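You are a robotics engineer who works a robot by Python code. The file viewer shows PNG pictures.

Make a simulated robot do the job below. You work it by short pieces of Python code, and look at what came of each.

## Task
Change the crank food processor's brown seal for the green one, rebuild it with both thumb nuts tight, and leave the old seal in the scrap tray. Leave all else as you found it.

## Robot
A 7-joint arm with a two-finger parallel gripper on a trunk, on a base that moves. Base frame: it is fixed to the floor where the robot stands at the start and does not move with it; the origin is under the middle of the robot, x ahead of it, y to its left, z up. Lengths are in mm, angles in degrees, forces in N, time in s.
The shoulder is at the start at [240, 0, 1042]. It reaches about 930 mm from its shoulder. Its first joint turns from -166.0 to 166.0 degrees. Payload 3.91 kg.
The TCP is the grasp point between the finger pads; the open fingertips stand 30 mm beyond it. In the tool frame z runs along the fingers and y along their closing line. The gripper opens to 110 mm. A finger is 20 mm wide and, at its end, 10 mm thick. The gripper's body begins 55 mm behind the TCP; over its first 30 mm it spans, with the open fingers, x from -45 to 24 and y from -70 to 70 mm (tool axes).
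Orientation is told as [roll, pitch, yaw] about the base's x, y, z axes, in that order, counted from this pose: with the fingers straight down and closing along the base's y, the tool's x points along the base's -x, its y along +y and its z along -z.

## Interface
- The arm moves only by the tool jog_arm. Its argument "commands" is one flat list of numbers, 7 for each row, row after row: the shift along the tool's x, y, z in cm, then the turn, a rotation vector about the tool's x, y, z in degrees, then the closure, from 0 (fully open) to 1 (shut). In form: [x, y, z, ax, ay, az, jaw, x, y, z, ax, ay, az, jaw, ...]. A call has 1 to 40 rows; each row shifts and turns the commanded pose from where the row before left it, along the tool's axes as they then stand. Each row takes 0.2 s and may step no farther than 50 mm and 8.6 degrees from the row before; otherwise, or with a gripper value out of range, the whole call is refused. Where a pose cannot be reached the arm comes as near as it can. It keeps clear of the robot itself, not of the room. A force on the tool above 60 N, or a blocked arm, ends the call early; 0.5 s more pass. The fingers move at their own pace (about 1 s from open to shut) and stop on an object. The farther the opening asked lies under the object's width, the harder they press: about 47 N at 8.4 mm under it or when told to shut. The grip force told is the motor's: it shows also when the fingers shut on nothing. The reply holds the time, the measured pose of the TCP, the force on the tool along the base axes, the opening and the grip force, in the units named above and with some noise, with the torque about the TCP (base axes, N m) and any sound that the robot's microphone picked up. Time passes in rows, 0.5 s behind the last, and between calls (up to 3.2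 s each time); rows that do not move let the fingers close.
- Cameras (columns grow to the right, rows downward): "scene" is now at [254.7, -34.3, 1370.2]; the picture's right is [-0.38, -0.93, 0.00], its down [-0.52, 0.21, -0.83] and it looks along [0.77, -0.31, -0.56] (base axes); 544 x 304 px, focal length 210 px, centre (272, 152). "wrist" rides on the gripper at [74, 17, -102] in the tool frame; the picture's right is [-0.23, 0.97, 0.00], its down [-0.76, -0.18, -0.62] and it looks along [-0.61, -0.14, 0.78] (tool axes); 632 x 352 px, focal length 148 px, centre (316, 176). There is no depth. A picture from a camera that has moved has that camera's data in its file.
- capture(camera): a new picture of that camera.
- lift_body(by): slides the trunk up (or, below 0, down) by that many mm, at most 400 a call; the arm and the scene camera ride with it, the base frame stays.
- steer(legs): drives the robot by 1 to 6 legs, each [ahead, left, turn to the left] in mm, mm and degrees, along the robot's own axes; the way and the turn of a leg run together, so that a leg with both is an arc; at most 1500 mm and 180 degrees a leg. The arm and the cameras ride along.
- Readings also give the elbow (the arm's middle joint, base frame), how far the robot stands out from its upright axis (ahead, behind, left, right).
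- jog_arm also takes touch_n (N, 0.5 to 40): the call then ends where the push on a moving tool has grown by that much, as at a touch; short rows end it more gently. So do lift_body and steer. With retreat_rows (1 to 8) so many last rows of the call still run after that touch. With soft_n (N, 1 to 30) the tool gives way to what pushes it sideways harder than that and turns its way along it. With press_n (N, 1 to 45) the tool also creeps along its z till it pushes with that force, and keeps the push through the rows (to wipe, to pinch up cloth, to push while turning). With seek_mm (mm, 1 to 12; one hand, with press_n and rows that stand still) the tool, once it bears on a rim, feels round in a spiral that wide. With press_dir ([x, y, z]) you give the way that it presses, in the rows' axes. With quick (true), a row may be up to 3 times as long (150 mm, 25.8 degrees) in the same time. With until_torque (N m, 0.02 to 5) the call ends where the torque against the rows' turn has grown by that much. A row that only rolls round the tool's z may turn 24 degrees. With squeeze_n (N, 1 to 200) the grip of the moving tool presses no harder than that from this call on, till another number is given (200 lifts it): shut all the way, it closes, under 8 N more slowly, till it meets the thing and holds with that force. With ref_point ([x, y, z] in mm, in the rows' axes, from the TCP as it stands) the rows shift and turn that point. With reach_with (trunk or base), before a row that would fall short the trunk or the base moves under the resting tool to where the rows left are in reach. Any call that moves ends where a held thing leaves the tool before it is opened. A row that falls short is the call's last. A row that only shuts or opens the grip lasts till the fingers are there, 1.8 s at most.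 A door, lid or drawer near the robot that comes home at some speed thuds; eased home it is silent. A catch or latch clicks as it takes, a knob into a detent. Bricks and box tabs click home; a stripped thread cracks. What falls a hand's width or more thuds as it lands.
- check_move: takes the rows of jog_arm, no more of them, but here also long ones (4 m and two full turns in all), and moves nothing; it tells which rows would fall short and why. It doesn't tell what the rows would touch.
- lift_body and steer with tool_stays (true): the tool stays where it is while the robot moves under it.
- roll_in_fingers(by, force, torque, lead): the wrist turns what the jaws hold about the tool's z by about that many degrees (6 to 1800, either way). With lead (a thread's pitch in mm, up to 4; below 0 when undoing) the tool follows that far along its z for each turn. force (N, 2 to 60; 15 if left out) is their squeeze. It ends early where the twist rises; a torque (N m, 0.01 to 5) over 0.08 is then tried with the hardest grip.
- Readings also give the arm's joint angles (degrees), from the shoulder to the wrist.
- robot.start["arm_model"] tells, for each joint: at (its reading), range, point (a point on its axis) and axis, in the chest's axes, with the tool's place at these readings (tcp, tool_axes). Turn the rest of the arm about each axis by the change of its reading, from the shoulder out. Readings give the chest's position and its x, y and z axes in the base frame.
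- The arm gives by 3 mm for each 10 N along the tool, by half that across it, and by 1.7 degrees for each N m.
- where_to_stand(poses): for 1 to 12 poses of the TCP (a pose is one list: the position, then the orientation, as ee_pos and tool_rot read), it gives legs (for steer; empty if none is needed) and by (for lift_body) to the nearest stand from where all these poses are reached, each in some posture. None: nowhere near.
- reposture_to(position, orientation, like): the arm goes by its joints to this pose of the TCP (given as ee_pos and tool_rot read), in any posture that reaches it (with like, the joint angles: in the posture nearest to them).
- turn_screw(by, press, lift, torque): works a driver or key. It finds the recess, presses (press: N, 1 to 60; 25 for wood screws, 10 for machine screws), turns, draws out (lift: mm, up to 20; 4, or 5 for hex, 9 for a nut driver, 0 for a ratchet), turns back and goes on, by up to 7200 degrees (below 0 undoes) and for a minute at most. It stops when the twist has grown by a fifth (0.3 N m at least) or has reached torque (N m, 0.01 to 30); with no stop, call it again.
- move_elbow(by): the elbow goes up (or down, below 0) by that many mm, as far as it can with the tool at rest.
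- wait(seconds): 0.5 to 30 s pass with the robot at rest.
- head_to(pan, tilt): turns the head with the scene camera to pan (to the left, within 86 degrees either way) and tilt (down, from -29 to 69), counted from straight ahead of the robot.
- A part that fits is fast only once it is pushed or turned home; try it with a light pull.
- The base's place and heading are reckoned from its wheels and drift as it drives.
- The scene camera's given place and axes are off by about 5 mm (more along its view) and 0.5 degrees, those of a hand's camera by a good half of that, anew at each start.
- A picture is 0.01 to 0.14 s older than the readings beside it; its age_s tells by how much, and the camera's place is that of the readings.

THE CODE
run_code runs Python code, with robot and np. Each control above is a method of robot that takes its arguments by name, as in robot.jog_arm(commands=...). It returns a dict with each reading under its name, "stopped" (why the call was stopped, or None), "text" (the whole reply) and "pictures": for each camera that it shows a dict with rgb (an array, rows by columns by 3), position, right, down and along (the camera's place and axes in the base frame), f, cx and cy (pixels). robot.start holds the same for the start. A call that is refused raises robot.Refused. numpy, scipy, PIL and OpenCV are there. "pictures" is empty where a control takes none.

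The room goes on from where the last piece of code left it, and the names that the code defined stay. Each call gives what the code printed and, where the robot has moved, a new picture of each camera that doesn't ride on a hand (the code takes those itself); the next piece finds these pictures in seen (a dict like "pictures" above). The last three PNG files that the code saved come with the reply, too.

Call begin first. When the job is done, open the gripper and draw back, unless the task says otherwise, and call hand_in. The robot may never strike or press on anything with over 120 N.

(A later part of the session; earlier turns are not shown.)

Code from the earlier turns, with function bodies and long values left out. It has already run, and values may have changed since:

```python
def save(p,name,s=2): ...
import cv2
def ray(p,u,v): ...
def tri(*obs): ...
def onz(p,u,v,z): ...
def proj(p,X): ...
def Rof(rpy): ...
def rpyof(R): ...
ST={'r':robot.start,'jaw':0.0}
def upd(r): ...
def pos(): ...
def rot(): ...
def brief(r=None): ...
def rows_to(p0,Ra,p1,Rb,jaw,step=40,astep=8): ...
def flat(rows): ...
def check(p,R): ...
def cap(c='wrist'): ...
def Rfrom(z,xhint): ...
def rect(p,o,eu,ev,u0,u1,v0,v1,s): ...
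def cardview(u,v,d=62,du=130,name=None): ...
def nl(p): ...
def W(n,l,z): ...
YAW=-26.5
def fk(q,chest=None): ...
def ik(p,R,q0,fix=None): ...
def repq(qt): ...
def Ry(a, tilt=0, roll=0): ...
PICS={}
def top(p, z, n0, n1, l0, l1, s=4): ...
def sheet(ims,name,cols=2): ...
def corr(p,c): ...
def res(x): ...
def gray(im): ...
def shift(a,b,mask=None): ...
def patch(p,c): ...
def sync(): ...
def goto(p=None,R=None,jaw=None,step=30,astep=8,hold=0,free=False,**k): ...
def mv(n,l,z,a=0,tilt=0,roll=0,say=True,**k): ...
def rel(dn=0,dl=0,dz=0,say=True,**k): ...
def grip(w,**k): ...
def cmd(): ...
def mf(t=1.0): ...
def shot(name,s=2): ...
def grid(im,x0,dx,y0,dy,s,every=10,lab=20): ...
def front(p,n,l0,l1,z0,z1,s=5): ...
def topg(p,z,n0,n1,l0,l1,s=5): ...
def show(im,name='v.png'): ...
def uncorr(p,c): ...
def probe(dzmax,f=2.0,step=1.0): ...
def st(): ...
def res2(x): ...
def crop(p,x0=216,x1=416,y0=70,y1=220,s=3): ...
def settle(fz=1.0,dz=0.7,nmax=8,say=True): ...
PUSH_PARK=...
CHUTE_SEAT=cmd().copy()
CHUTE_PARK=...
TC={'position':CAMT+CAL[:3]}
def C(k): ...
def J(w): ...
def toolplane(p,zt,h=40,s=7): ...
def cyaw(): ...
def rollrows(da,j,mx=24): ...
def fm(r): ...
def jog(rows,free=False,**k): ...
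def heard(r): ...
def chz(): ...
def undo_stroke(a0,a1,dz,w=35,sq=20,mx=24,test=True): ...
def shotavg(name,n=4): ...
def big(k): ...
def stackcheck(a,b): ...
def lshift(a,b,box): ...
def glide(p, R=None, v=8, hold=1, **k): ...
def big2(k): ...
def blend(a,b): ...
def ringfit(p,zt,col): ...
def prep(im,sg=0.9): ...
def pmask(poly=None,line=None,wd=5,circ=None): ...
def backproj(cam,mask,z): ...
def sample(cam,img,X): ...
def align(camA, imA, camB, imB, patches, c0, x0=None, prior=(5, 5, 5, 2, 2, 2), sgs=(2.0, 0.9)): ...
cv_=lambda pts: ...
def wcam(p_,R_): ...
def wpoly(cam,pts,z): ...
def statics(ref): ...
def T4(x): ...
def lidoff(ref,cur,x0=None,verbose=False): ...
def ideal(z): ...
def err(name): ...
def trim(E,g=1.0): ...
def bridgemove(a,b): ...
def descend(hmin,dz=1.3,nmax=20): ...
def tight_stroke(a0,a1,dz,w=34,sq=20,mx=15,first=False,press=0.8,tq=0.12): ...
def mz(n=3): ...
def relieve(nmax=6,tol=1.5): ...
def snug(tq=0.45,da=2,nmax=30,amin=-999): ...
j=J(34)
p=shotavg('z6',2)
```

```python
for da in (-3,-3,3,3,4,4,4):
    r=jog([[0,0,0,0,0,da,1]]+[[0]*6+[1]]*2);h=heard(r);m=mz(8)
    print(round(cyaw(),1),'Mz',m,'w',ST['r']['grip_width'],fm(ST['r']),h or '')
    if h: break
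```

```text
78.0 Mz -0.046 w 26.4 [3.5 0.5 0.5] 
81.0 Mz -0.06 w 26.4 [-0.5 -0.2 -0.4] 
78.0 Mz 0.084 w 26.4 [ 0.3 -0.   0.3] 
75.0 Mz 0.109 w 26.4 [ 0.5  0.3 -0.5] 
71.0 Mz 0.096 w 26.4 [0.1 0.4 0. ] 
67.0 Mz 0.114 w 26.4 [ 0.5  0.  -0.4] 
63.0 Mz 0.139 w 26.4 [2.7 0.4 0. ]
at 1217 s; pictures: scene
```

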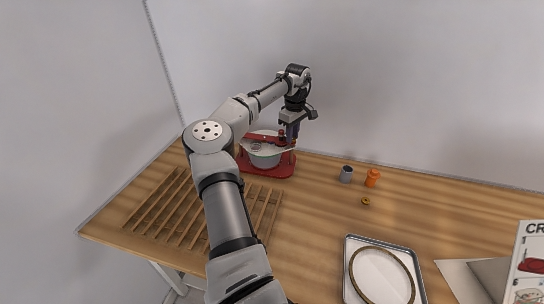

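```python
grip(35);rel(dz=15,step=3,touch_n=3);rel(dz=75)
mv(1040,130,1135,40,free=True);mv(1010,-100,1100,0,free=True,jaw=J(44));mv(1010.3,-100.2,935,0,free=True,hold=3);p=shotavg('zz0',3)
show(toolplane(p,935-893.5,25,12))
```

```text
nlz [1115.7  186.2 1047.6] rpy [ 0.  -0.1 63.5] Fm [1.3 0.2 0.2] M [0.04 0.02 0.  ] w 35.0 0.0 
nlz [1116.5  185.2 1063.4] rpy [ 0.  -0.1 63.5] F [ 0.6  0.1 -0.7] M [-0.04  0.    0.01] w 35.0 0.0 
nlz [1115.3  185.8 1137.2] rpy [ 0.  -0.1 63.5] F [ 0.3  1.3 -0.5] M [ 0.03  0.01 -0.02] w 35.0 0.1 
nlz [1040.6  129.6 1137.3] rpy [ 0.3 -0.2 40.2] F [ 0.2  0.5 -0.2] M [-0.01  0.    0.01] w 35.0 0.0 
nlz [1012.9  -99.4 1102.5] rpy [-0.1 -0.1  0.2] F [-0.5 -0.   0.1] M [-0.04 -0.01 -0.02] w 43.9 0.0 
nlz [1011.  -100.7  936.5] rpy [0.1 0.  0.3] Fm [ 0.  -0.1 -0. ] M [ 0.   -0.03 -0.01] w 43.9 0.0
at 1226 s; pictures: scene, v.png
```

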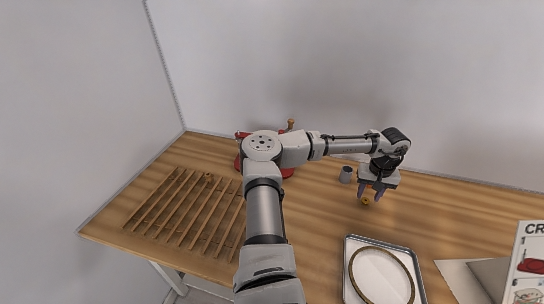

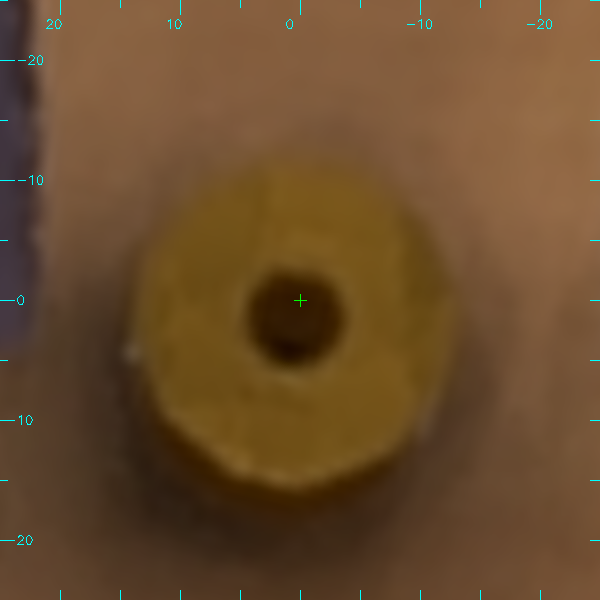

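```python
rel(0,1.2,0,say=False);rel(dz=912.0-cmd()[2],step=3,touch_n=3,hold=1);grip(0,squeeze_n=20)
rel(dz=20,step=4,free=True);rel(dz=200,free=True)
mv(1030,330,1135,60,free=True);mv(1109.6,394.2,1130,60,free=True,hold=2)
mv(1109.6,394.2,1092,60,free=True,hold=3,step=10);p=shotavg('zz1',3);print(chz())
sheet([toolplane(p,19.5,25,12),toolplane(p,1092-1028.5,25,12)],'s.png',2)
```

```text
nlz [1010.4 -100.2  912.4] rpy [0.1 0.  0.3] F [-0.5 -0.6 -0.1] M [0.02 0.01 0.02] w 43.9 0.0 
nlz [1010.4 -100.3  912.6] rpy [0.1 0.  0.3] Fm [-0.   0.1  0.1] M [ 0.02 -0.01  0.  ] w 26.8 17.6 
nlz [1010.2  -99.6  933.8] rpy [0.1 0.  0.3] F [ 0.1 -0.5  0.2] M [-0.03 -0.01  0.01] w 26.8 17.6 
nlz [1011.   -99.3 1135.4] rpy [0.  0.1 0.3] F [-0.3 -0.5 -0.6] M [ 0.01  0.02 -0.01] w 26.8 16.9 
nlz [1029.4  330.1 1137.2] rpy [-0.2  0.1 60.2] F [ 0.   0.  -0.9] M [ 0.01 -0.   -0.01] w 26.8 17.3 
nlz [1109.5  393.  1130.9] rpy [-0.2  0.  60.2] Fm [-0.2  0.6 -0.6] M [-0.02  0.04  0.01] w 26.8 17.1 
nlz [1109.6  393.  1092.3] rpy [-0.3  0.  60.2] Fm [ 0.2 -0.  -0. ] M [ 0.01  0.04 -0.03] w 26.8 17.1 
1161.4
at 1240 s; pictures: scene, s.png
```

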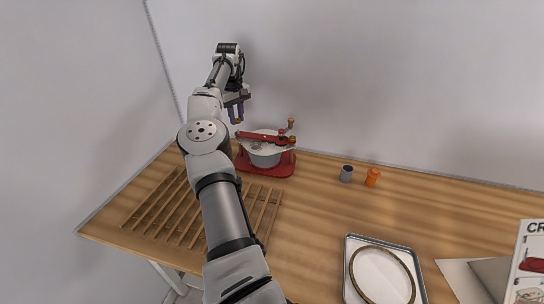

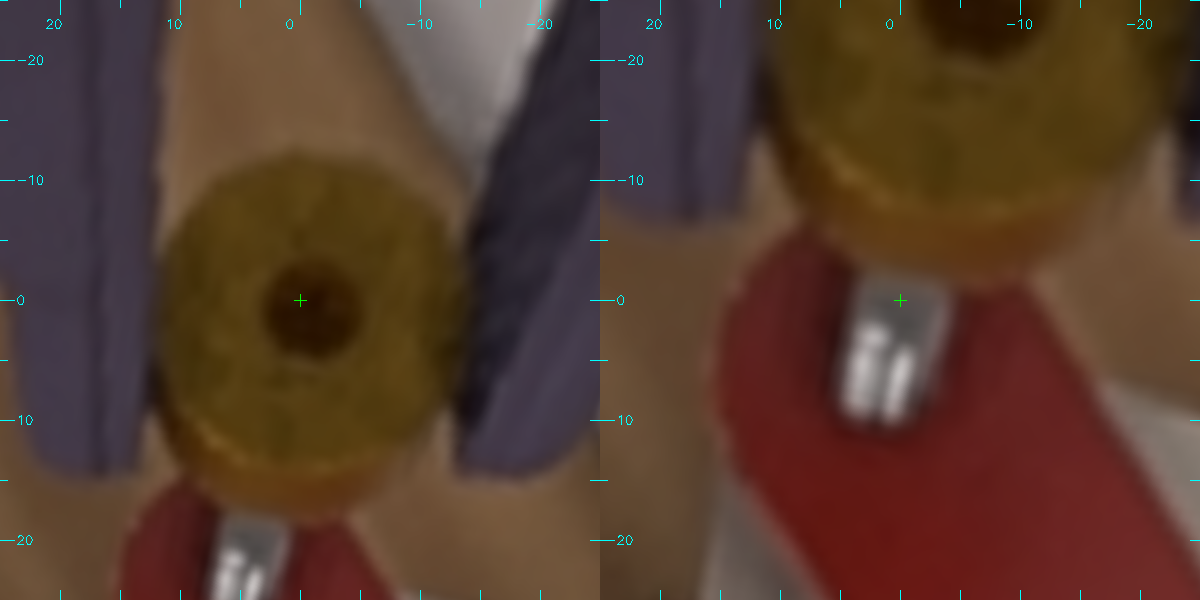

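```python
rel(-0.1,0.5,-27,step=4,touch_n=2,hold=2)
for i in range(18):
    r=rel(dz=-1.2,hold=3)
    if fm(r)[2]>1.5: break
print(cmd(),chz());p=shotavg('zz2',3);show(toolplane(p,19.5,25,10))
```

```text
nlz [1109.5  395.8 1064.3] rpy [-0.3  0.  60.2] Fm [ 0.1  0.3 -0.8] M [0.01 0.   0.03] w 26.8 17.6 
nlz [1108.1  396.4 1063.3] rpy [-0.2  0.  60.2] Fm [ 0.  -0.1  0. ] M [-0.01 -0.    0.  ] w 26.8 17.3 
nlz [1109.4  394.5 1062. ] rpy [-0.3  0.  60.2] Fm [-0.1 -0.1 -0.7] M [-0.02  0.    0.01] w 26.8 17.5 
nlz [1109.7  394.3 1061.8] rpy [-0.2  0.  60.2] Fm [ 0.1 -0.4 -0.7] M [-0.01  0.02  0.04] w 26.8 17.0 
nlz [1109.6  394.8 1060.2] rpy [-0.3  0.  60.2] Fm [-0.2 -0.1 -0.5] M [-0.01 -0.   -0.01] w 26.8 17.3 
nlz [1109.2  395.5 1058.3] rpy [-0.3  0.  60.2] Fm [-0.4  0.3 -0.2] M [ 0.01 -0.02 -0.03] w 26.8 17.4 
nlz [1110.1  395.2 1057.8] rpy [-0.3  0.  60.2] Fm [ 0.1 -0.2 -0.5] M [-0.04 -0.01 -0.03] w 26.8 17.6 
nlz [1109.9  396.3 1055.5] rpy [-0.3  0.  60.2] Fm [ 0.3 -0.1 -0.4] M [-0.01 -0.02  0.  ] w 26.8 18.1 
nlz [1109.8  395.3 1055.1] rpy [-0.3  0.  60.2] Fm [ 0.3 -0.2 -0.8] M [ 0.01  0.04 -0.01] w 26.8 17.2 
nlz [1109.6  394.9 1052.9] rpy [-0.3  0.  60.2] Fm [-0.  -0.  -0.4] M [ 0.   -0.01 -0.02] w 26.8 17.5 
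nlz [1109.5  394.1 1051.7] rpy [-0.3  0.  60.2] Fm [ 0.3 -0.5 -0.6] M [ 0.   -0.01  0.02] w 26.8 17.5 
nlz [1109.2  394.6 1051.3] rpy [-0.2  0.  60.2] Fm [-0.4 -0.8 -0.6] M [0.03 0.06 0.  ] w 26.8 17.0 
nlz [1109.1  394.5 1051.3] rpy [-0.3  0.  60.2] Fm [ 0.6 -0.   2. ] M [-0.01 -0.02  0.  ] w 26.9 17.1 
[1109.5  394.4 1050.7] 1159.3
at 1253 s; pictures: scene, v.png
```

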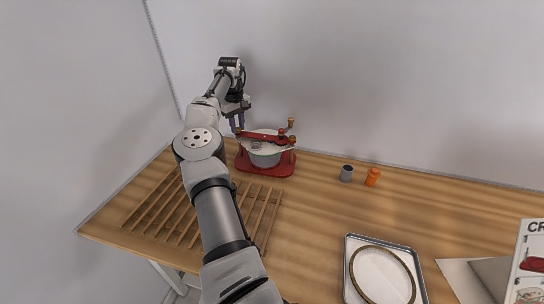

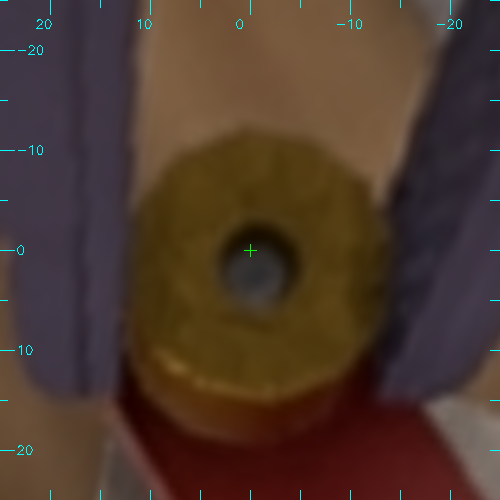

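```python
tL_turn=0
for i in range(2):
    s_=tight_stroke(60,-60,0.42,first=(i==0),w=35,mx=15);tL_turn+=120
    if s_!='on': break
z0=cmd()[2];ok=False
for i in range(4):
    r=rel(dz=1.4,hold=3)
    if fm(r)[2]<-2.5: ok=True;break
rel(dz=z0-cmd()[2],hold=2)
if ok and s_=='on':
    for i in range(9):
        s_=tight_stroke(60,-60,0.42,w=35,mx=15,press=0.5);tL_turn+=120
        if s_!='on': break
print(tL_turn,cyaw());p=shotavg('zz3',3);show(toolplane(p,19.5,25,10))
```

```text
[1109.5  394.4 1050.7] 1051.3 yaw -60.0 ch 1168.1 F [-0.8 -2.8  2.4] w 26.6 Mz -0.02  
[1109.5  394.4 1050.3] 1051.5 yaw -60.0 ch 1167.2 F [ 0.7 -3.7  2.4] w 26.7 Mz 0.03  
nlz [1111.8  393.9 1051.5] rpy [  0.    0.1 -60.5] Fm [ 0.5 -3.  -0.2] M [-0.16 -0.09 -0.02] w 26.4 18.5 
nlz [1111.8  393.9 1051.5] rpy [ -0.1   0.1 -60.5] Fm [ 0.5 -3.2 -1.8] M [-0.1  -0.03 -0.02] w 26.4 18.2 
nlz [1111.8  393.9 1051.5] rpy [ -0.1   0.1 -60.5] Fm [ 0.3 -3.7 -5.4] M [-0.12 -0.04 -0.05] w 26.4 18.7 
nlz [1111.8  393.9 1051.5] rpy [ -0.1   0.1 -60.5] Fm [ 2.3 -2.8  1.5] M [-0.12  0.01  0.  ] w 26.4 18.9 
[1109.5  394.4 1050.1] 1050.4 yaw -60.0 ch 1167.3 F [ 0.  -4.   0.2] w 26.4 Mz 0.04  
[1109.5  394.4 1049.7] 1049.1 yaw -60.0 ch 1163.8 F [-0.3 -5.1 -0. ] w 26.9 Mz 0.0  
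[1109.5  394.4 1049.3] 1049.2 yaw -60.0 ch 1160.1 F [-2.5 -5.  -0.3] w 26.2 Mz 0.0  
[1109.5  394.4 1048.9] 1048.5 yaw -60.0 ch 1158.9 F [-0.2 -3.2  0.4] w 26.4 Mz 0.01  
[1109.5  394.4 1048.5] 1049.0 yaw -60.0 ch 1154.5 F [-2.9 -4.1  0.6] w 26.7 Mz 0.0  
[1109.5  394.4 1048. ] 1048.1 yaw -60.0 ch 1155.5 F [-0.3 -4.4  0.1] w 26.6 Mz 0.04  
[1109.5  394.4 1047.6] 1047.2 yaw -60.0 ch 1153.0 F [ 0.2 -4.   0.1] w 26.6 Mz 0.06  
[1109.5  394.4 1047.2] 1046.3 yaw -60.0 ch 1146.3 F [ 0.4 -4.1 -0.2] w 26.7 Mz 0.02  
[1109.5  394.4 1046.8] 1045.7 yaw -60.0 ch 1149.1 F [-0.3 -4.7 -0.4] w 26.9 Mz 0.03  
1320 -60.000021415908975
at 1336 s; pictures: scene, v.png
```

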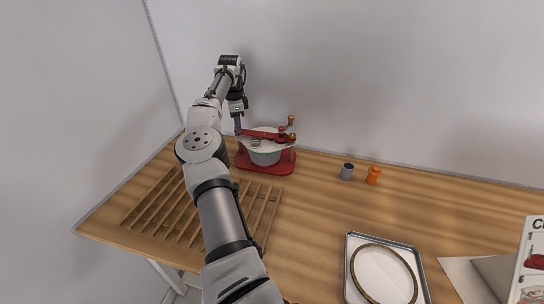

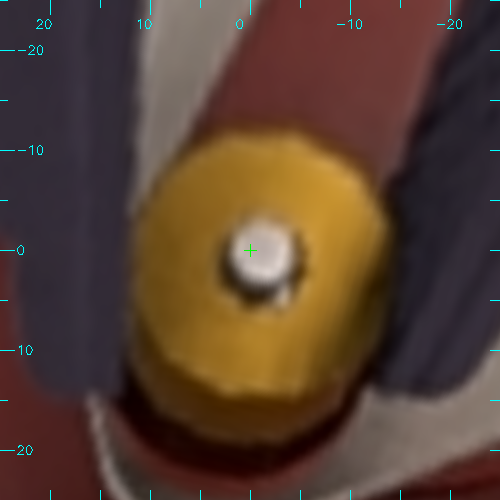

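```python
def regrip(a,w=35):
    j=J(w);jog([[0]*6+[j]]+rollrows(a-cyaw(),j,20)+[[0]*6+[j]]*3);grip(0,squeeze_n=45)
def ramp(n,da=10,tq=0.2):
    global tL_turn
    for i in range(n):
        r=jog([[0,0,0,0,0,da/2,1]]*2+[[0]*6+[1]]*1);h=heard(r);m0=r['moment'][2];m=mz(2);tL_turn+=da
        print(tL_turn,round(cyaw(),1),'Mz',m0,m,'w',ST['r']['grip_width'],fm(ST['r']),h or '')
        if m>tq or h: return 'stop'
        if np.abs(fm(ST['r'])).max()>4: relieve(3,2.5)
rel(0,-0.3,0,say=False);regrip(60);print(ramp(12))
```

```text
nlz [1109.9  393.9 1046.6] rpy [ 0.2  0.1 59.9] Fm [-0.4  0.6  0.3] M [-0.06  0.06  0.02] w 26.0 47.6 
1330 50.0 Mz 0.04 -0.01 w 26.0 [ 0.1 -0.  -0.2] 
1340 40.0 Mz 0.05 -0.01 w 26.0 [-0.  -0.2 -0.2] 
1350 30.0 Mz 0.04 -0.025 w 26.0 [0.1 0.  0.1] 
1360 20.0 Mz -0.01 0.005 w 26.0 [ 0.2 -0.   0.3] 
1370 10.0 Mz 0.06 -0.03 w 26.0 [-1.2 -1.1  0.1] 
1380 0.0 Mz 0.03 0.01 w 26.0 [-1.2 -2.  -0.5] 
1390 -10.0 Mz 0.04 0.045 w 26.0 [-0.9 -2.9 -0. ] 
1400 -20.0 Mz 0.03 0.01 w 26.0 [-1.5 -3.4 -0. ] 
1410 -30.0 Mz 0.03 0.045 w 26.0 [-1.2 -3.7 -0.1] 
1420 -40.0 Mz 0.04 0.03 w 26.0 [-1.2 -3.3  0. ] 
1430 -50.0 Mz 0.11 0.04 w 26.0 [-2.  -3.3 -0.1] 
1440 -60.0 Mz 0.08 0.085 w 26.0 [-1.8 -3.1 -0. ] 
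None
at 1362 s; pictures: scene
```

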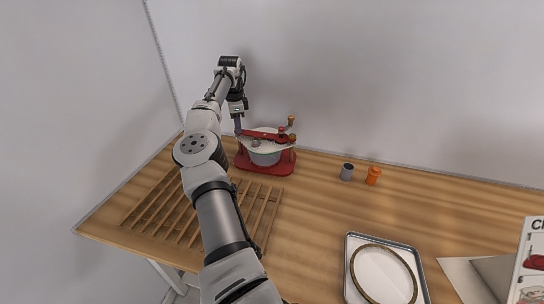

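```python
regrip(60);print(ramp(9))
```

```text
nlz [1111.1  394.  1046.3] rpy [ 0.2  0.  60. ] Fm [-0.1 -0.1  0.3] M [0.04 0.11 0.02] w 26.0 47.0 
1450 50.0 Mz 0.1 0.03 w 26.0 [ 0.3 -0.   0.2] 
1460 40.0 Mz 0.14 0.085 w 26.0 [0.9 0.3 2.5] 
1470 30.0 Mz 0.14 0.115 w 26.0 [ 1.4 -0.   2.8] 
1480 20.0 Mz 0.18 0.115 w 26.0 [4.7 1.1 2.8] 
relieved [-0.3 -0.2  0.1] [1109.9  394.2 1047.4] 1155.2
1490 10.0 Mz 0.18 0.09 w 26.0 [ 0.4 -0.2  0.1] 
1500 0.0 Mz 0.19 0.1 w 26.0 [0.6 0.1 0.3] 
1510 -10.0 Mz 0.21 0.12 w 26.0 [-0.4 -0.2  0.2] 
1520 -20.0 Mz 0.28 0.145 w 26.0 [-0.3 -2.7 -0.3] 
1530 -30.0 Mz 0.27 0.135 w 26.0 [-0.3 -2.6  0.1] 
None
at 1383 s; pictures: scene
```

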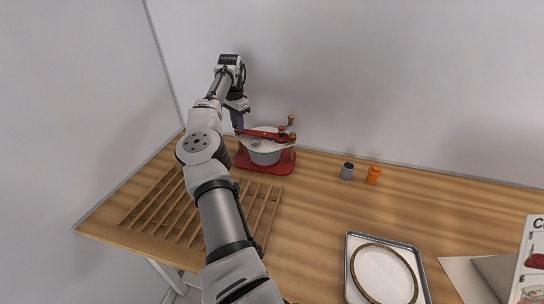

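```python
grip(38);rel(dz=15,step=3,touch_n=3);rel(dz=75,free=True)
mv(1030,200,1135,0,free=True,jaw=J(64));mv(1100.5,-29.3,1100,0,free=True,hold=1);mv(1100.5,-29.3,985,0,free=True,hold=3);p=shotavg('ch0',3)
print(CHUTE_PARK,CHUTE_SEAT)
sheet([toolplane(PICS['c7'],1062-1052.5,30,9),toolplane(p,985-940.3,30,9)],'s.png',2)
```

```text
nlz [1109.7  394.7 1048.4] rpy [  0.    0.1 -29.8] Fm [ 0.3 -1.2 -0. ] M [ 0.03  0.04 -0.01] w 38.0 0.0 
nlz [1109.7  393.3 1062.2] rpy [  0.   0. -30.] F [-0.8 -0.   0. ] M [ 0.   -0.01  0.  ] w 38.0 0.1 
nlz [1109.7  394.6 1138.4] rpy [  0.    0.1 -29.8] F [-0.2  0.6 -0.9] M [-0.01 -0.    0.04] w 38.0 0.0 
nlz [1029.3  200.1 1134. ] rpy [-0.1 -0.1 -0.3] F [-0.1 -0.4 -0.2] M [-0.02  0.01  0.01] w 64.1 0.1 
nlz [1101.5  -28.1 1099.3] rpy [ 0.   0.2 -0.2] F [-1.  -0.3 -0.7] M [-0.03  0.02  0.02] w 64.1 0.1 
nlz [1099.6  -28.7  983.1] rpy [-0.1  0.2 -0.4] Fm [ 0.5 -0.4 -0.1] M [-0.01  0.02 -0.05] w 64.1 0.0 
[1100.5  -29.1  948.4] [1066.5  309.3 1062. ]
at 1393 s; pictures: scene, s.png
```

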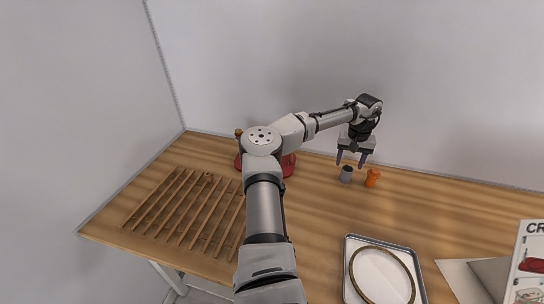

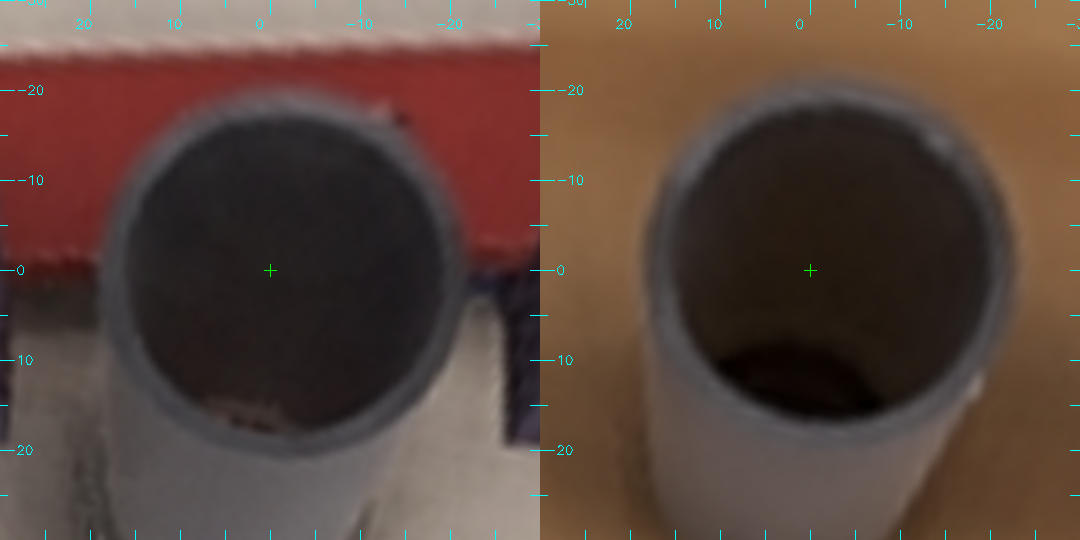

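```python
rel(1.2,-0.9,0,say=False);rel(dz=949.3-cmd()[2],step=4,touch_n=3,hold=1);grip(0,squeeze_n=35)
rel(dz=20,step=4);rel(dz=200,free=True)
mv(1066.8,309.5,1165,0,free=True,hold=1);mv(1066.8,309.5,1081.9,0,free=True,hold=3,step=10,touch_n=3);p=shotavg('ch1',3)
print(nl(PICS['c11']['cp']))
print('chute',lshift('c11','ch1',(296,336,146,180)),'nutL',lshift('c11','ch1',(378,404,144,170)),'nutR',lshift('c11','ch1',(228,250,178,198)),'collar',lshift('c11','ch1',(300,332,108,119)),'lid',lshift('c11','ch1',(265,345,98,110)))
sheet([crop(PICS[k]) for k in('c11','ch1')],'s.png',2)
```

```text
nlz [1102.1  -31.1  949. ] rpy [ 0.   0.2 -0.4] F [-0.3  0.2  0. ] M [-0.01 -0.02  0.01] w 64.1 0.1 
nlz [1102.1  -31.1  949. ] rpy [ 0.   0.2 -0.4] Fm [-0.1  0.  -0.1] M [-0.02 -0.04 -0.03] w 40.5 28.6 
nlz [1101.8  -30.7  970.1] rpy [ 0.   0.2 -0.4] F [ 0.5 -0.2 -1.4] M [ 0.    0.02 -0.04] w 40.5 28.0 
nlz [1100.6  -27.7 1169.3] rpy [-0.1  0.3 -0.4] F [-0.   0.1  0.1] M [0.06 0.01 0.03] w 40.9 27.7 
nlz [1065.7  309.1 1166.1] rpy [0.  0.  0.1] F [ 0.4 -1.4 -0.2] M [0.03 0.06 0.01] w 40.9 27.8 
nlz [1066.6  307.6 1080.5] rpy [0.  0.  0.1] Fm [ 0.2 -0.5 -0.1] M [-0.01  0.02  0.02] w 40.9 27.1 
[1066.6  309.3 1081.9]
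chute ([1.04, -6.02], 0.79) nutL ([2.39, -0.17], 0.98) nutR ([1.34, 0.03], 1.0) collar ([1.91, -1.05], 0.91) lid ([2.4, -0.16], 0.99)
at 1408 s; pictures: scene, s.png
```

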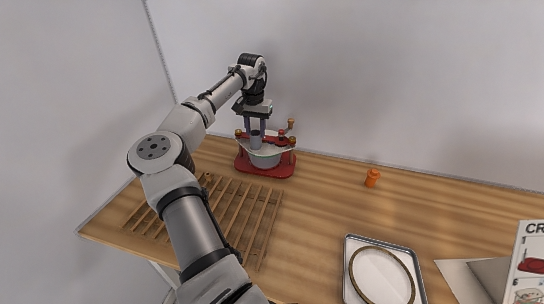

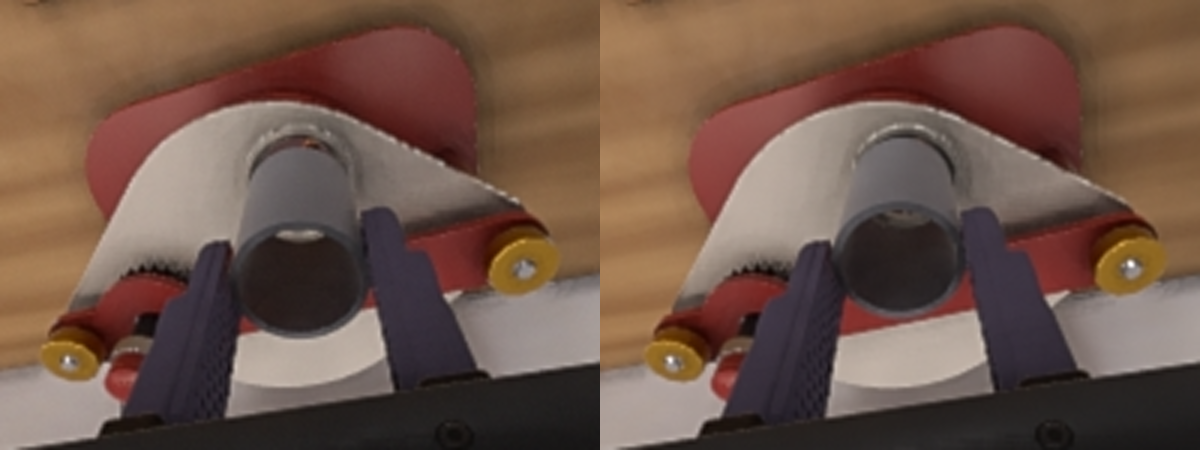

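```python
def edgefit(p,arcs,x0):
    # arcs: function params-> list of (points, normals) in tool frame ; maximise gradient
    pass
def overlay(p,cam,circles,box=(266,366,100,195),s=7):
    x0,x1,y0,y1=box;im=cv2.resize(p['rgb'][y0:y1,x0:x1],None,fx=s,fy=s,interpolation=cv2.INTER_CUBIC);im=(255*(im/255.)**0.7).astype(np.uint8)
    for c,r_,col in circles:
        for t in np.arange(0,6.28,0.12):
            u,v=proj(cam,np.array(c)+r_*np.array([np.cos(t),np.sin(t),0]));cv2.circle(im,(int((u-x0)*s),int((v-y0)*s)),1,col,-1)
    return im
a=overlay(PICS['c11'],TC,[((0.6,-1.0,9.5),20.5,(255,255,0)),((0.6,-1.0,69.7),20.5,(0,255,255))])
b=overlay(p,TC,[((0.6,-1.0,18.5),20.5,(255,255,0)),((0.6,-1.0,78.7),20.5,(0,255,255))])
sheet([a,b],'s.png',2)
```

```text
at 1408 s; pictures: s.png
```

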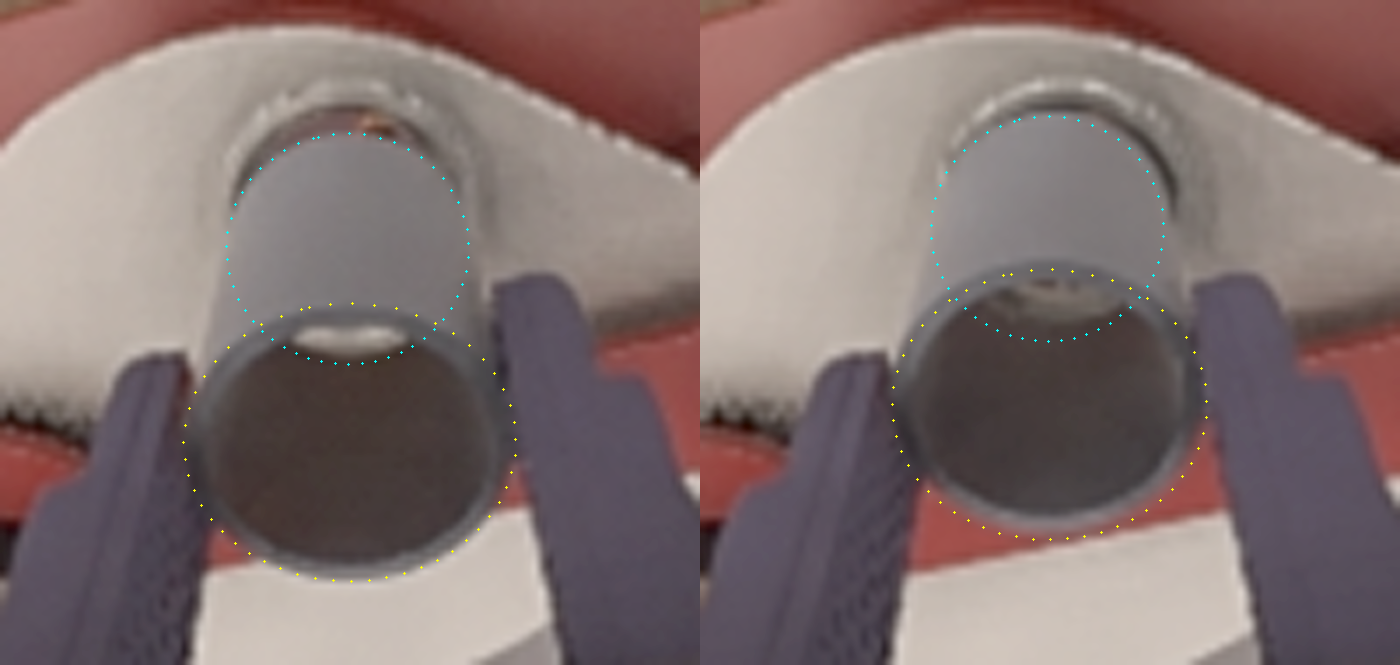

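```python
mf(2);p2=shotavg('ch2',4);print('chute',lshift('ch1','ch2',(296,336,138,176)));st()
def tp(p,zt,circ,h=32,s=7):
    im=toolplane(p,zt,h,s);im=(255*(im/255.)**0.75).astype(np.uint8)
    for (x,y),r_ in circ:
        for t in np.arange(0,6.28,0.15): cv2.circle(im,(int((h-(y+r_*np.sin(t)))*s),int((h+x+r_*np.cos(t))*s)),1,(255,255,0),-1)
    return im
sheet([tp(p2,21.5,[((0.6,-1),20.5)]),tp(p2,81.7,[((0.6,-1),20.5)]),tp(p2,1081.9-997.5,[((0.6,-1),23.75)])],'s.png',3)
```

```text
chute ([0.01, -0.06], 1.0)
nlz [1066.6  307.5 1080.6] rpy [0.  0.  0.1] Fm [-0.1  0.1 -0.2] M [0.   0.01 0.02] w 40.9 27.4
at 1410 s; pictures: scene, s.png
```

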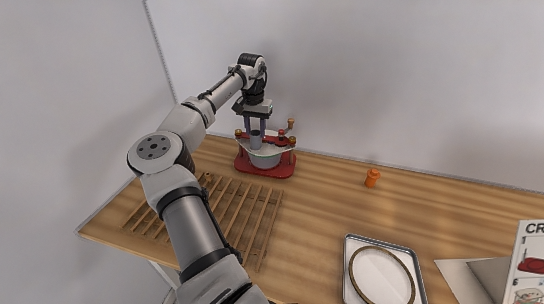

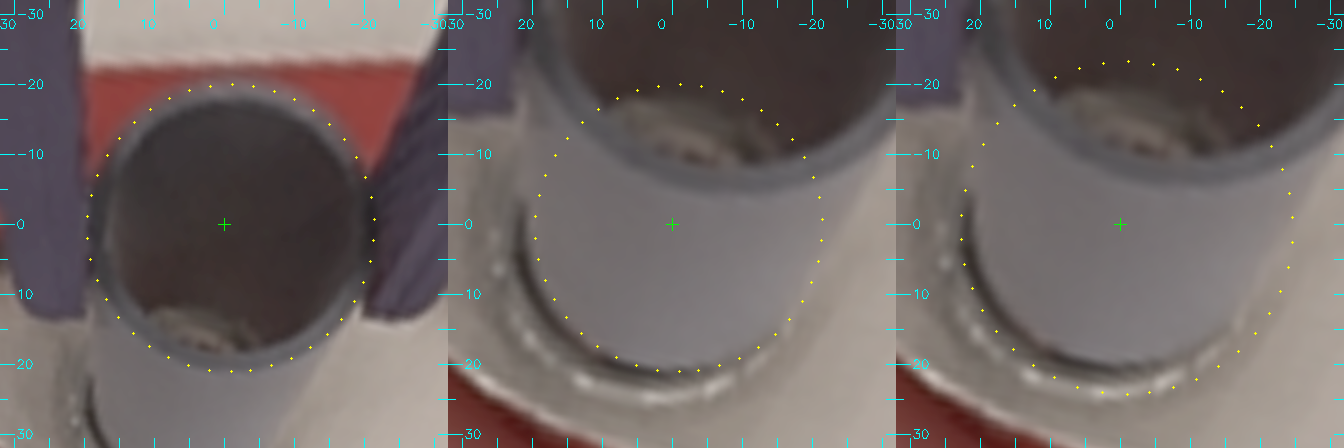

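```python
rel(-0.9,1.8,0,hold=3);p=shotavg('ch3',3)
a=tp(p,1081.9-997.5,[((0.0,-0.2),23.75)])
for i in range(12):
    r=rel(dz=-1.0,hold=3)
    if fm(r)[2]>2.5 or heard(r): break
print(cmd());p=shotavg('ch4',3)
sheet([a,tp(p,cmd()[2]-997.5,[((0.0,-0.2),23.75)])],'s.png',2)
```

```text
nlz [1066.5  309.6 1081.2] rpy [0.  0.  0.1] Fm [-0.5 -0.1  0. ] M [ 0.   -0.01 -0.01] w 40.9 27.3 
nlz [1065.8  310.4 1080.5] rpy [0.  0.  0.1] Fm [ 0.1 -0.2 -0.2] M [-0.01 -0.    0.  ] w 40.9 27.7 
nlz [1065.9  310.3 1080.5] rpy [0.  0.  0.1] Fm [-0.1  0.  -0.3] M [0.01 0.03 0.01] w 40.9 28.2 
nlz [1066.7  310.7 1077.7] rpy [0.  0.  0.1] Fm [-0.1 -0.1 -0.3] M [0.   0.01 0.  ] w 40.9 27.8 
nlz [1067.4  309.6 1078.3] rpy [0.  0.  0.1] Fm [-0.3 -0.2 -0.2] M [0.02 0.01 0.01] w 40.9 27.6 
nlz [1067.4  309.6 1078.1] rpy [0.  0.  0.1] Fm [ 0.6 -0.1  1.7] M [-0.01  0.    0.01] w 40.9 27.7 
nlz [1067.3  309.6 1078. ] rpy [-0.1  0.   0.1] Fm [0.7 0.6 4.1] M [-0.04  0.   -0.01] w 40.9 27.9 
[1065.8  310.8 1075.6]
at 1417 s; pictures: scene, s.png
```

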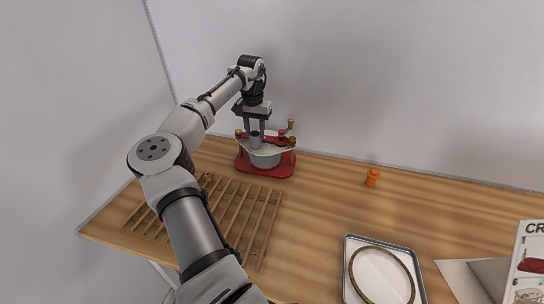

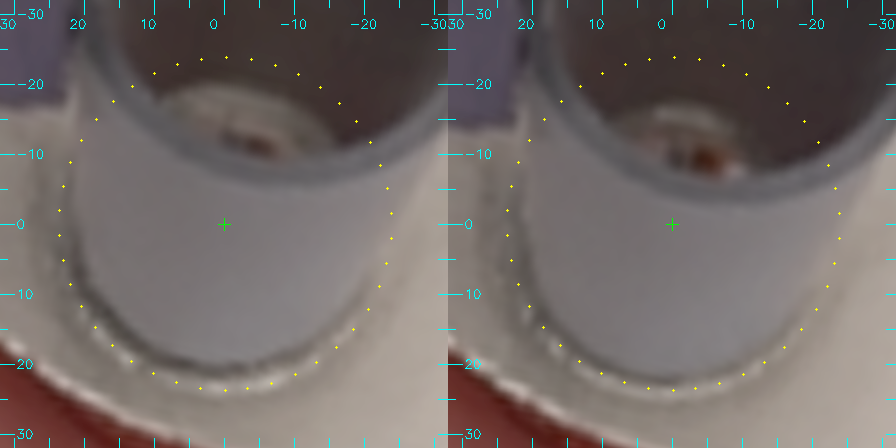

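```python
rel(dz=3,hold=1,say=False);rel(1.0,0.0,0,hold=2)
for i in range(9):
    r=rel(dz=-1.0,hold=3)
    if fm(r)[2]>2.5 or heard(r): break
print(cmd());p=shotavg('ch5',3)
sheet([crop(PICS['c8']),crop(p)],'s.png',2)
```

```text
nlz [1067.1  309.6 1079. ] rpy [0.  0.  0.1] Fm [-0.1  0.2 -0.4] M [ 0.01 -0.02  0.02] w 40.9 27.7 
nlz [1067.   309.4 1079. ] rpy [0.  0.  0.1] Fm [ 0.6  0.2 -0.5] M [-0.   -0.02 -0.01] w 40.9 27.4 
nlz [1067.3  309.6 1077.2] rpy [0.  0.  0.1] Fm [ 0.3  0.2 -0.3] M [ 0.01  0.03 -0.01] w 40.9 28.1 
nlz [1067.3  310.2 1076.7] rpy [0.  0.  0.1] Fm [ 0.2 -0.  -0.4] M [ 0.01 -0.   -0.01] w 40.9 27.6 
nlz [1067.2  310.3 1073.3] rpy [0.  0.  0.1] Fm [ 0.   0.2 -0.3] M [-0.02 -0.01  0.  ] w 40.9 27.7 
nlz [1067.1  310.4 1073.4] rpy [0.  0.  0.1] Fm [-0.  -0.5 -0.2] M [-0.01 -0.03  0.03] w 40.9 27.6 
nlz [1067.1  310.4 1073.5] rpy [0.  0.  0.1] Fm [ 0.2 -0.  -0.3] M [-0.03  0.01 -0.03] w 40.9 27.7 
nlz [1068.   309.6 1071.8] rpy [0.  0.  0.1] Fm [-0.4 -0.1 -0.5] M [ 0.02 -0.    0.02] w 40.9 27.7 
nlz [1068.7  310.  1072. ] rpy [-0.1  0.1  0.1] Fm [2.4 0.4 1.1] M [-0.12  0.06  0.01] w 40.9 27.5 ['heard: snap']
[1066.8  310.8 1070.6]
at 1425 s; pictures: scene, s.png
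```

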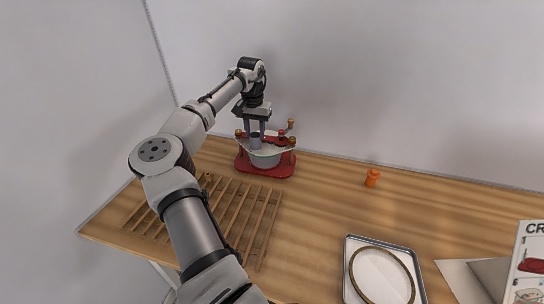

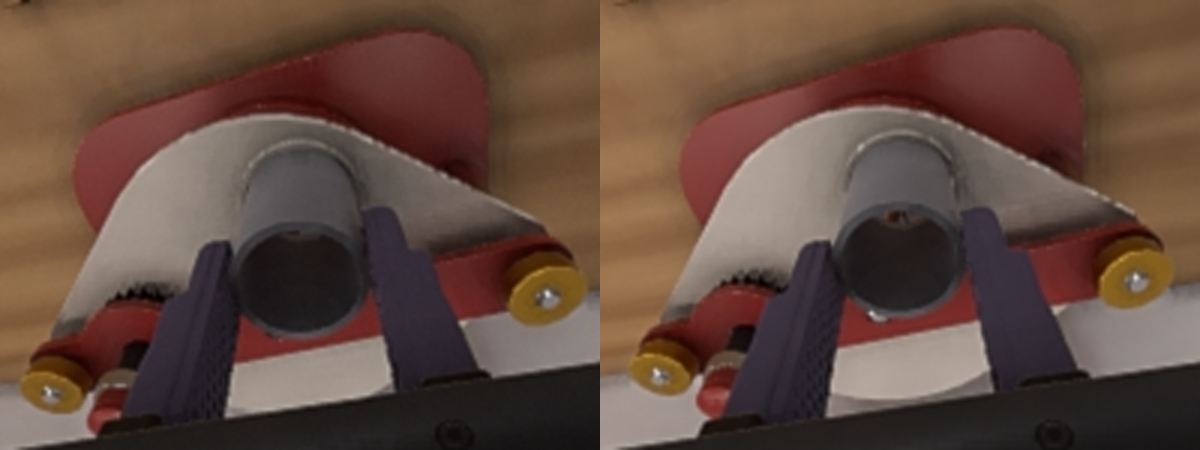

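```python
rel(0.3,0,0,say=False)
for i in range(5):
    r=rel(dz=-0.8,hold=3)
    if fm(r)[2]>6: break
for i in range(12):
    r=rel(dz=0.6,hold=3)
    if fm(r)[2]<-1.8 or heard(r): break
for i in range(8):
    r=rel(dz=-0.8,hold=3)
    if fm(r)[2]>3: break
rel(dz=0.8,hold=2)
```

```text
nlz [1068.7  310.  1072. ] rpy [-0.1  0.1  0.1] Fm [1.4 0.9 2.8] M [-0.11  0.06  0.  ] w 40.9 27.4 
nlz [1068.7  310.  1072. ] rpy [-0.1  0.1  0.1] Fm [1.5 0.6 4.3] M [-0.14  0.06  0.  ] w 40.9 27.6 
nlz [1068.7  310.  1072. ] rpy [-0.1  0.   0.1] Fm [1.7 0.6 6.4] M [-0.11  0.07 -0.02] w 40.9 27.2 
nlz [1068.7  310.  1072. ] rpy [-0.1  0.   0.1] Fm [1.5 0.9 4.6] M [-0.09  0.03 -0.01] w 40.9 27.5 
nlz [1068.7  310.  1072. ] rpy [-0.1  0.   0.1] Fm [1.3 0.6 4.1] M [-0.12  0.03  0.01] w 40.9 27.6 
nlz [1068.7  310.  1072. ] rpy [-0.1  0.   0.1] Fm [1.1 0.6 2.8] M [-0.08 -0.01 -0.02] w 40.9 27.7 
nlz [1068.7  310.  1072. ] rpy [-0.1  0.   0.1] Fm [1.1 0.6 2.4] M [-0.09  0.03  0.  ] w 40.9 27.8 
nlz [1068.8  310.1 1072. ] rpy [-0.1  0.1  0.1] Fm [0.7 0.8 0.7] M [-0.09  0.04  0.04] w 40.9 27.6 
nlz [1068.8  310.1 1072. ] rpy [-0.1  0.1  0.1] Fm [0.5 0.5 0.4] M [-0.09 -0.02  0.01] w 40.9 27.7 
nlz [1068.7  310.  1072. ] rpy [-0.1  0.   0.1] Fm [ 3.2  1.8 -1.8] M [-0.11  0.02  0.  ] w 40.9 27.2 
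nlz [1069.   310.2 1072. ] rpy [-0.1  0.1  0.1] Fm [ 0.3  0.5 -4.3] M [-0.13  0.04  0.01] w 40.9 27.3 
nlz [1068.9  310.2 1072. ] rpy [-0.1  0.1  0.1] Fm [ 2.2  1.2 -2.8] M [-0.12  0.04  0.  ] w 40.9 27.5 
nlz [1068.8  310.2 1072. ] rpy [-0.1  0.   0.1] Fm [ 3.1  1.5 -0.9] M [-0.11  0.07  0.03] w 40.9 27.1 
nlz [1068.8  310.2 1072. ] rpy [-0.1  0.   0.1] Fm [3.1 1.7 1.1] M [-0.09  0.05  0.  ] w 40.9 27.9 
nlz [1068.8  310.2 1072. ] rpy [-0.3  0.   0.1] Fm [2.9 1.5 1.1] M [-0.11  0.07 -0.01] w 40.9 27.6 
nlz [1068.8  310.2 1072. ] rpy [-0.3  0.   0.1] Fm [2.8 1.8 2.7] M [-0.12  0.02 -0.04] w 40.9 27.8 
nlz [1068.7  310.1 1072. ] rpy [-0.3  0.   0.1] Fm [3.2 2.1 4.7] M [-0.13  0.03  0.  ] w 40.9 27.2 
nlz [1068.7  310.1 1072. ] rpy [-0.3  0.   0.1] Fm [2.8 2.  3.1] M [-0.12  0.02  0.03] w 40.9 27.7
at 1442 s; pictures: scene
```

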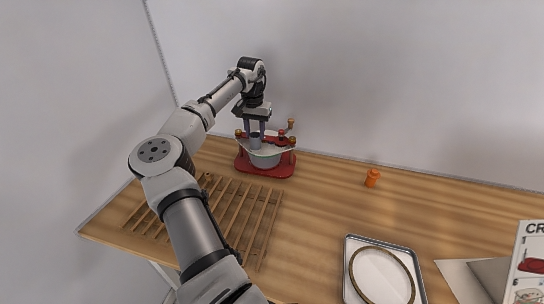

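```python
rel(0.3,0.2,0.8,say=False);grip(60);rel(dz=25,step=3,touch_n=3,hold=3);p=shotavg('ch6',3)
a=topg(p,1052.5,1037,1097,279,339,8)
rel(dz=50,free=True);mv(1100.3,-120.3,1140,0,free=True,jaw=J(45));mv(1100.3,-120.3,1000,0,free=True,hold=3);p=shotavg('pu0',3)
sheet([a,toolplane(PICS['c3'],1090.5-1070.3,30,8),toolplane(p,1000-954.5,30,8)],'s.png',3);print(PUSH_PARK)
```

```text
nlz [1067.4  310.  1069.1] rpy [0.2 0.1 0.2] Fm [0.3 0.8 1.3] M [-0.01  0.    0.  ] w 59.7 0.1 
nlz [1067.6  308.8 1095.5] rpy [0.3 0.1 0.2] Fm [-0.  -0.2  0.5] M [-0.03 -0.01  0.03] w 59.7 0.0 
nlz [1066.2  310.7 1145.5] rpy [0.3 0.1 0.2] F [-0.4 -0.1  0.6] M [-0.02 -0.01 -0.03] w 59.7 0.1 
nlz [1099.9 -120.9 1141.3] rpy [0.1 0.1 0.3] F [-0.5  0.8  0.5] M [ 0.    0.   -0.02] w 45.1 0.0 
nlz [1099.9 -121.8  999.2] rpy [0.1 0.  0.3] Fm [-0.1 -0.3 -0.5] M [-0.04  0.    0.  ] w 45.1 0.1 
[1100.1 -120.3  973.8]
at 1451 s; pictures: scene, s.png
```

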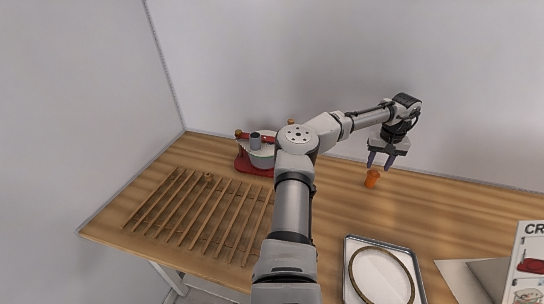

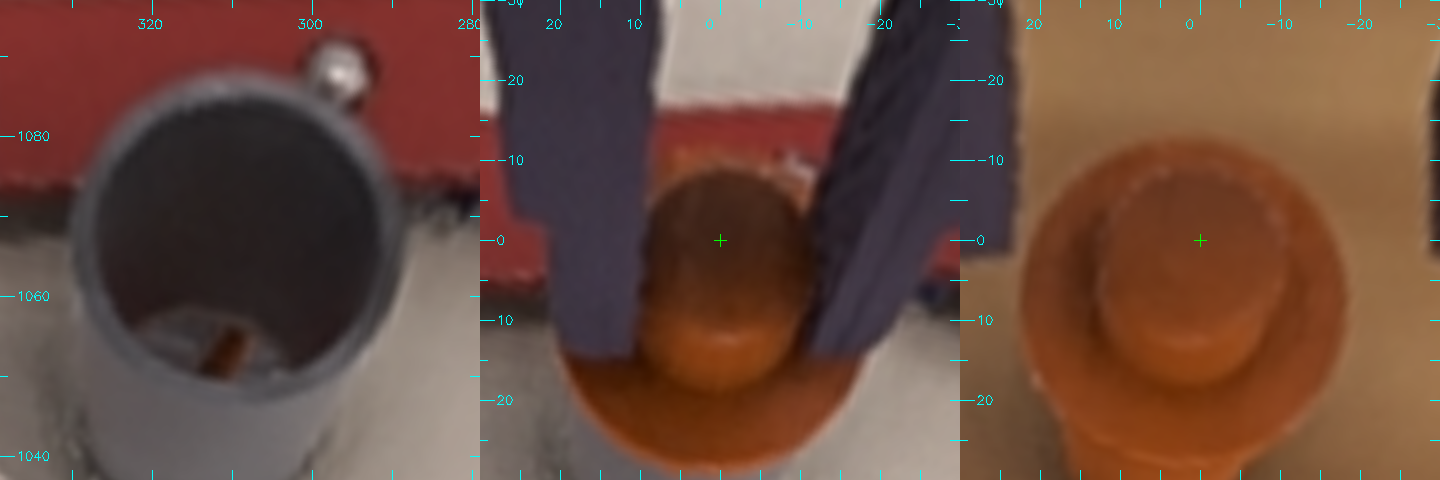

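```python
rel(0,1.5,0,say=False);rel(dz=974.6-cmd()[2],step=4,touch_n=3,hold=1);grip(0,squeeze_n=15);shotavg('pu1',2)
glide(W(1100,-120,1186),v=10,free=True);shotavg('pu2',2);print(lshift('pu1','pu2',(300,330,140,168)))
glide(W(1067.2,309.3,1186),v=20,hold=2,free=True)
glide(W(1067.2,309.3,1152),v=6,hold=3,touch_n=2);p=shotavg('pu3',3);print(lshift('pu1','pu3',(300,330,140,168)))
sheet([tp(p,95,[((1.0,-0.8),16.5)]),tp(p,1152-1052.5,[((1.0,-0.8),20.5)]),crop(p,266,366,90,190,4.4)],'s.png',3)
```

```text
nlz [1101.4 -120.7  975.1] rpy [ 0.  -0.1  0.2] F [-0.6  0.   0.1] M [-0.01 -0.02  0.  ] w 45.1 0.1 
nlz [1101.3 -120.8  975.1] rpy [ 0.1 -0.1  0.2] Fm [-0.1  0.1  0.1] M [0.   0.   0.01] w 22.1 12.3 
nlz [1101.6 -120.7 1186.3] rpy [ 0.  -0.1  0.2] F [-0.4  0.9  0.1] M [ 0.01 -0.02  0.04] w 22.1 12.3 
([-0.07, -0.69], 0.96)
nlz [1067.9  308.2 1185.5] rpy [ 0.  -0.1  0.2] Fm [ 0.2 -0.1 -0.5] M [ 0.04 -0.01 -0.01] w 22.1 12.4 
nlz [1068.2  307.9 1152.8] rpy [ 0.  -0.1  0.2] Fm [-0.1 -0.2 -0.1] M [ 0.    0.   -0.04] w 22.1 12.1 
([0.07, -1.02], 0.94)
at 1473 s; pictures: scene, s.png
```

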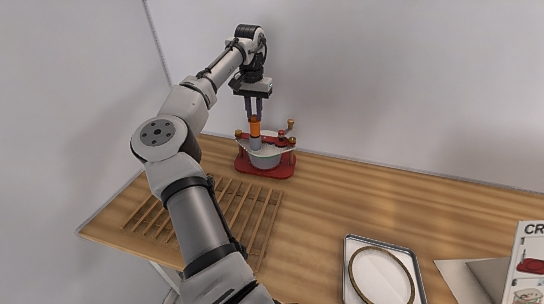

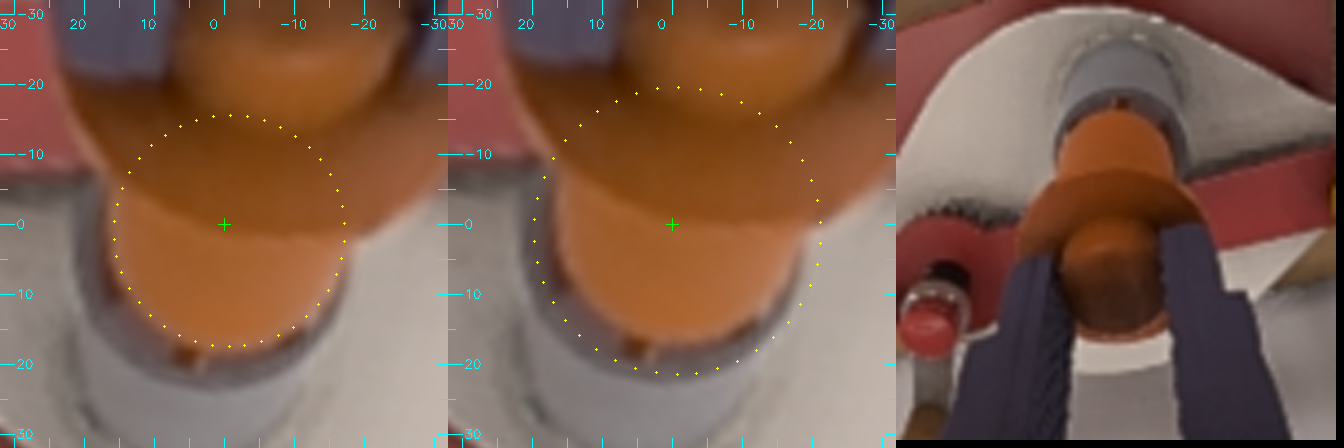

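```python
rel(-0.2,0.8,0,say=False)
r=rel(dz=-12,step=1.5,touch_n=2,hold=2)
if not r['stopped']:
    r=rel(dz=1094-cmd()[2],step=3,touch_n=2.5,hold=2)
    if not r['stopped']: print(settle(1.0,0.8,10))
print(cmd());p=shotavg('pu4',3);sheet([crop(PICS['c3']),crop(p)],'s.png',2)
```

```text
nlz [1069.   311.1 1141.1] rpy [ 0.1 -0.1  0.2] Fm [ 0.1 -0.  -0.4] M [0.02 0.01 0.01] w 22.1 12.1 
nlz [1067.4  310.6 1093.4] rpy [ 0.1 -0.1  0.2] Fm [-0.1  0.4 -0.3] M [ 0.01  0.02 -0.03] w 22.1 12.1 
  [1067.   310.1 1093.2] [-0.3 -0.1 -0.5]
  [1067.   310.1 1092.4] [-0.  -0.1 -0.3]
  [1067.   310.1 1091.6] [ 0.1 -0.2 -0.3]
  [1067.   310.1 1090.8] [-0.4  0.1 -0.2]
  [1067.   310.1 1090. ] [0.4 0.2 2.1]
True
[1067.   310.1 1090. ]
at 1485 s; pictures: scene, s.png
```

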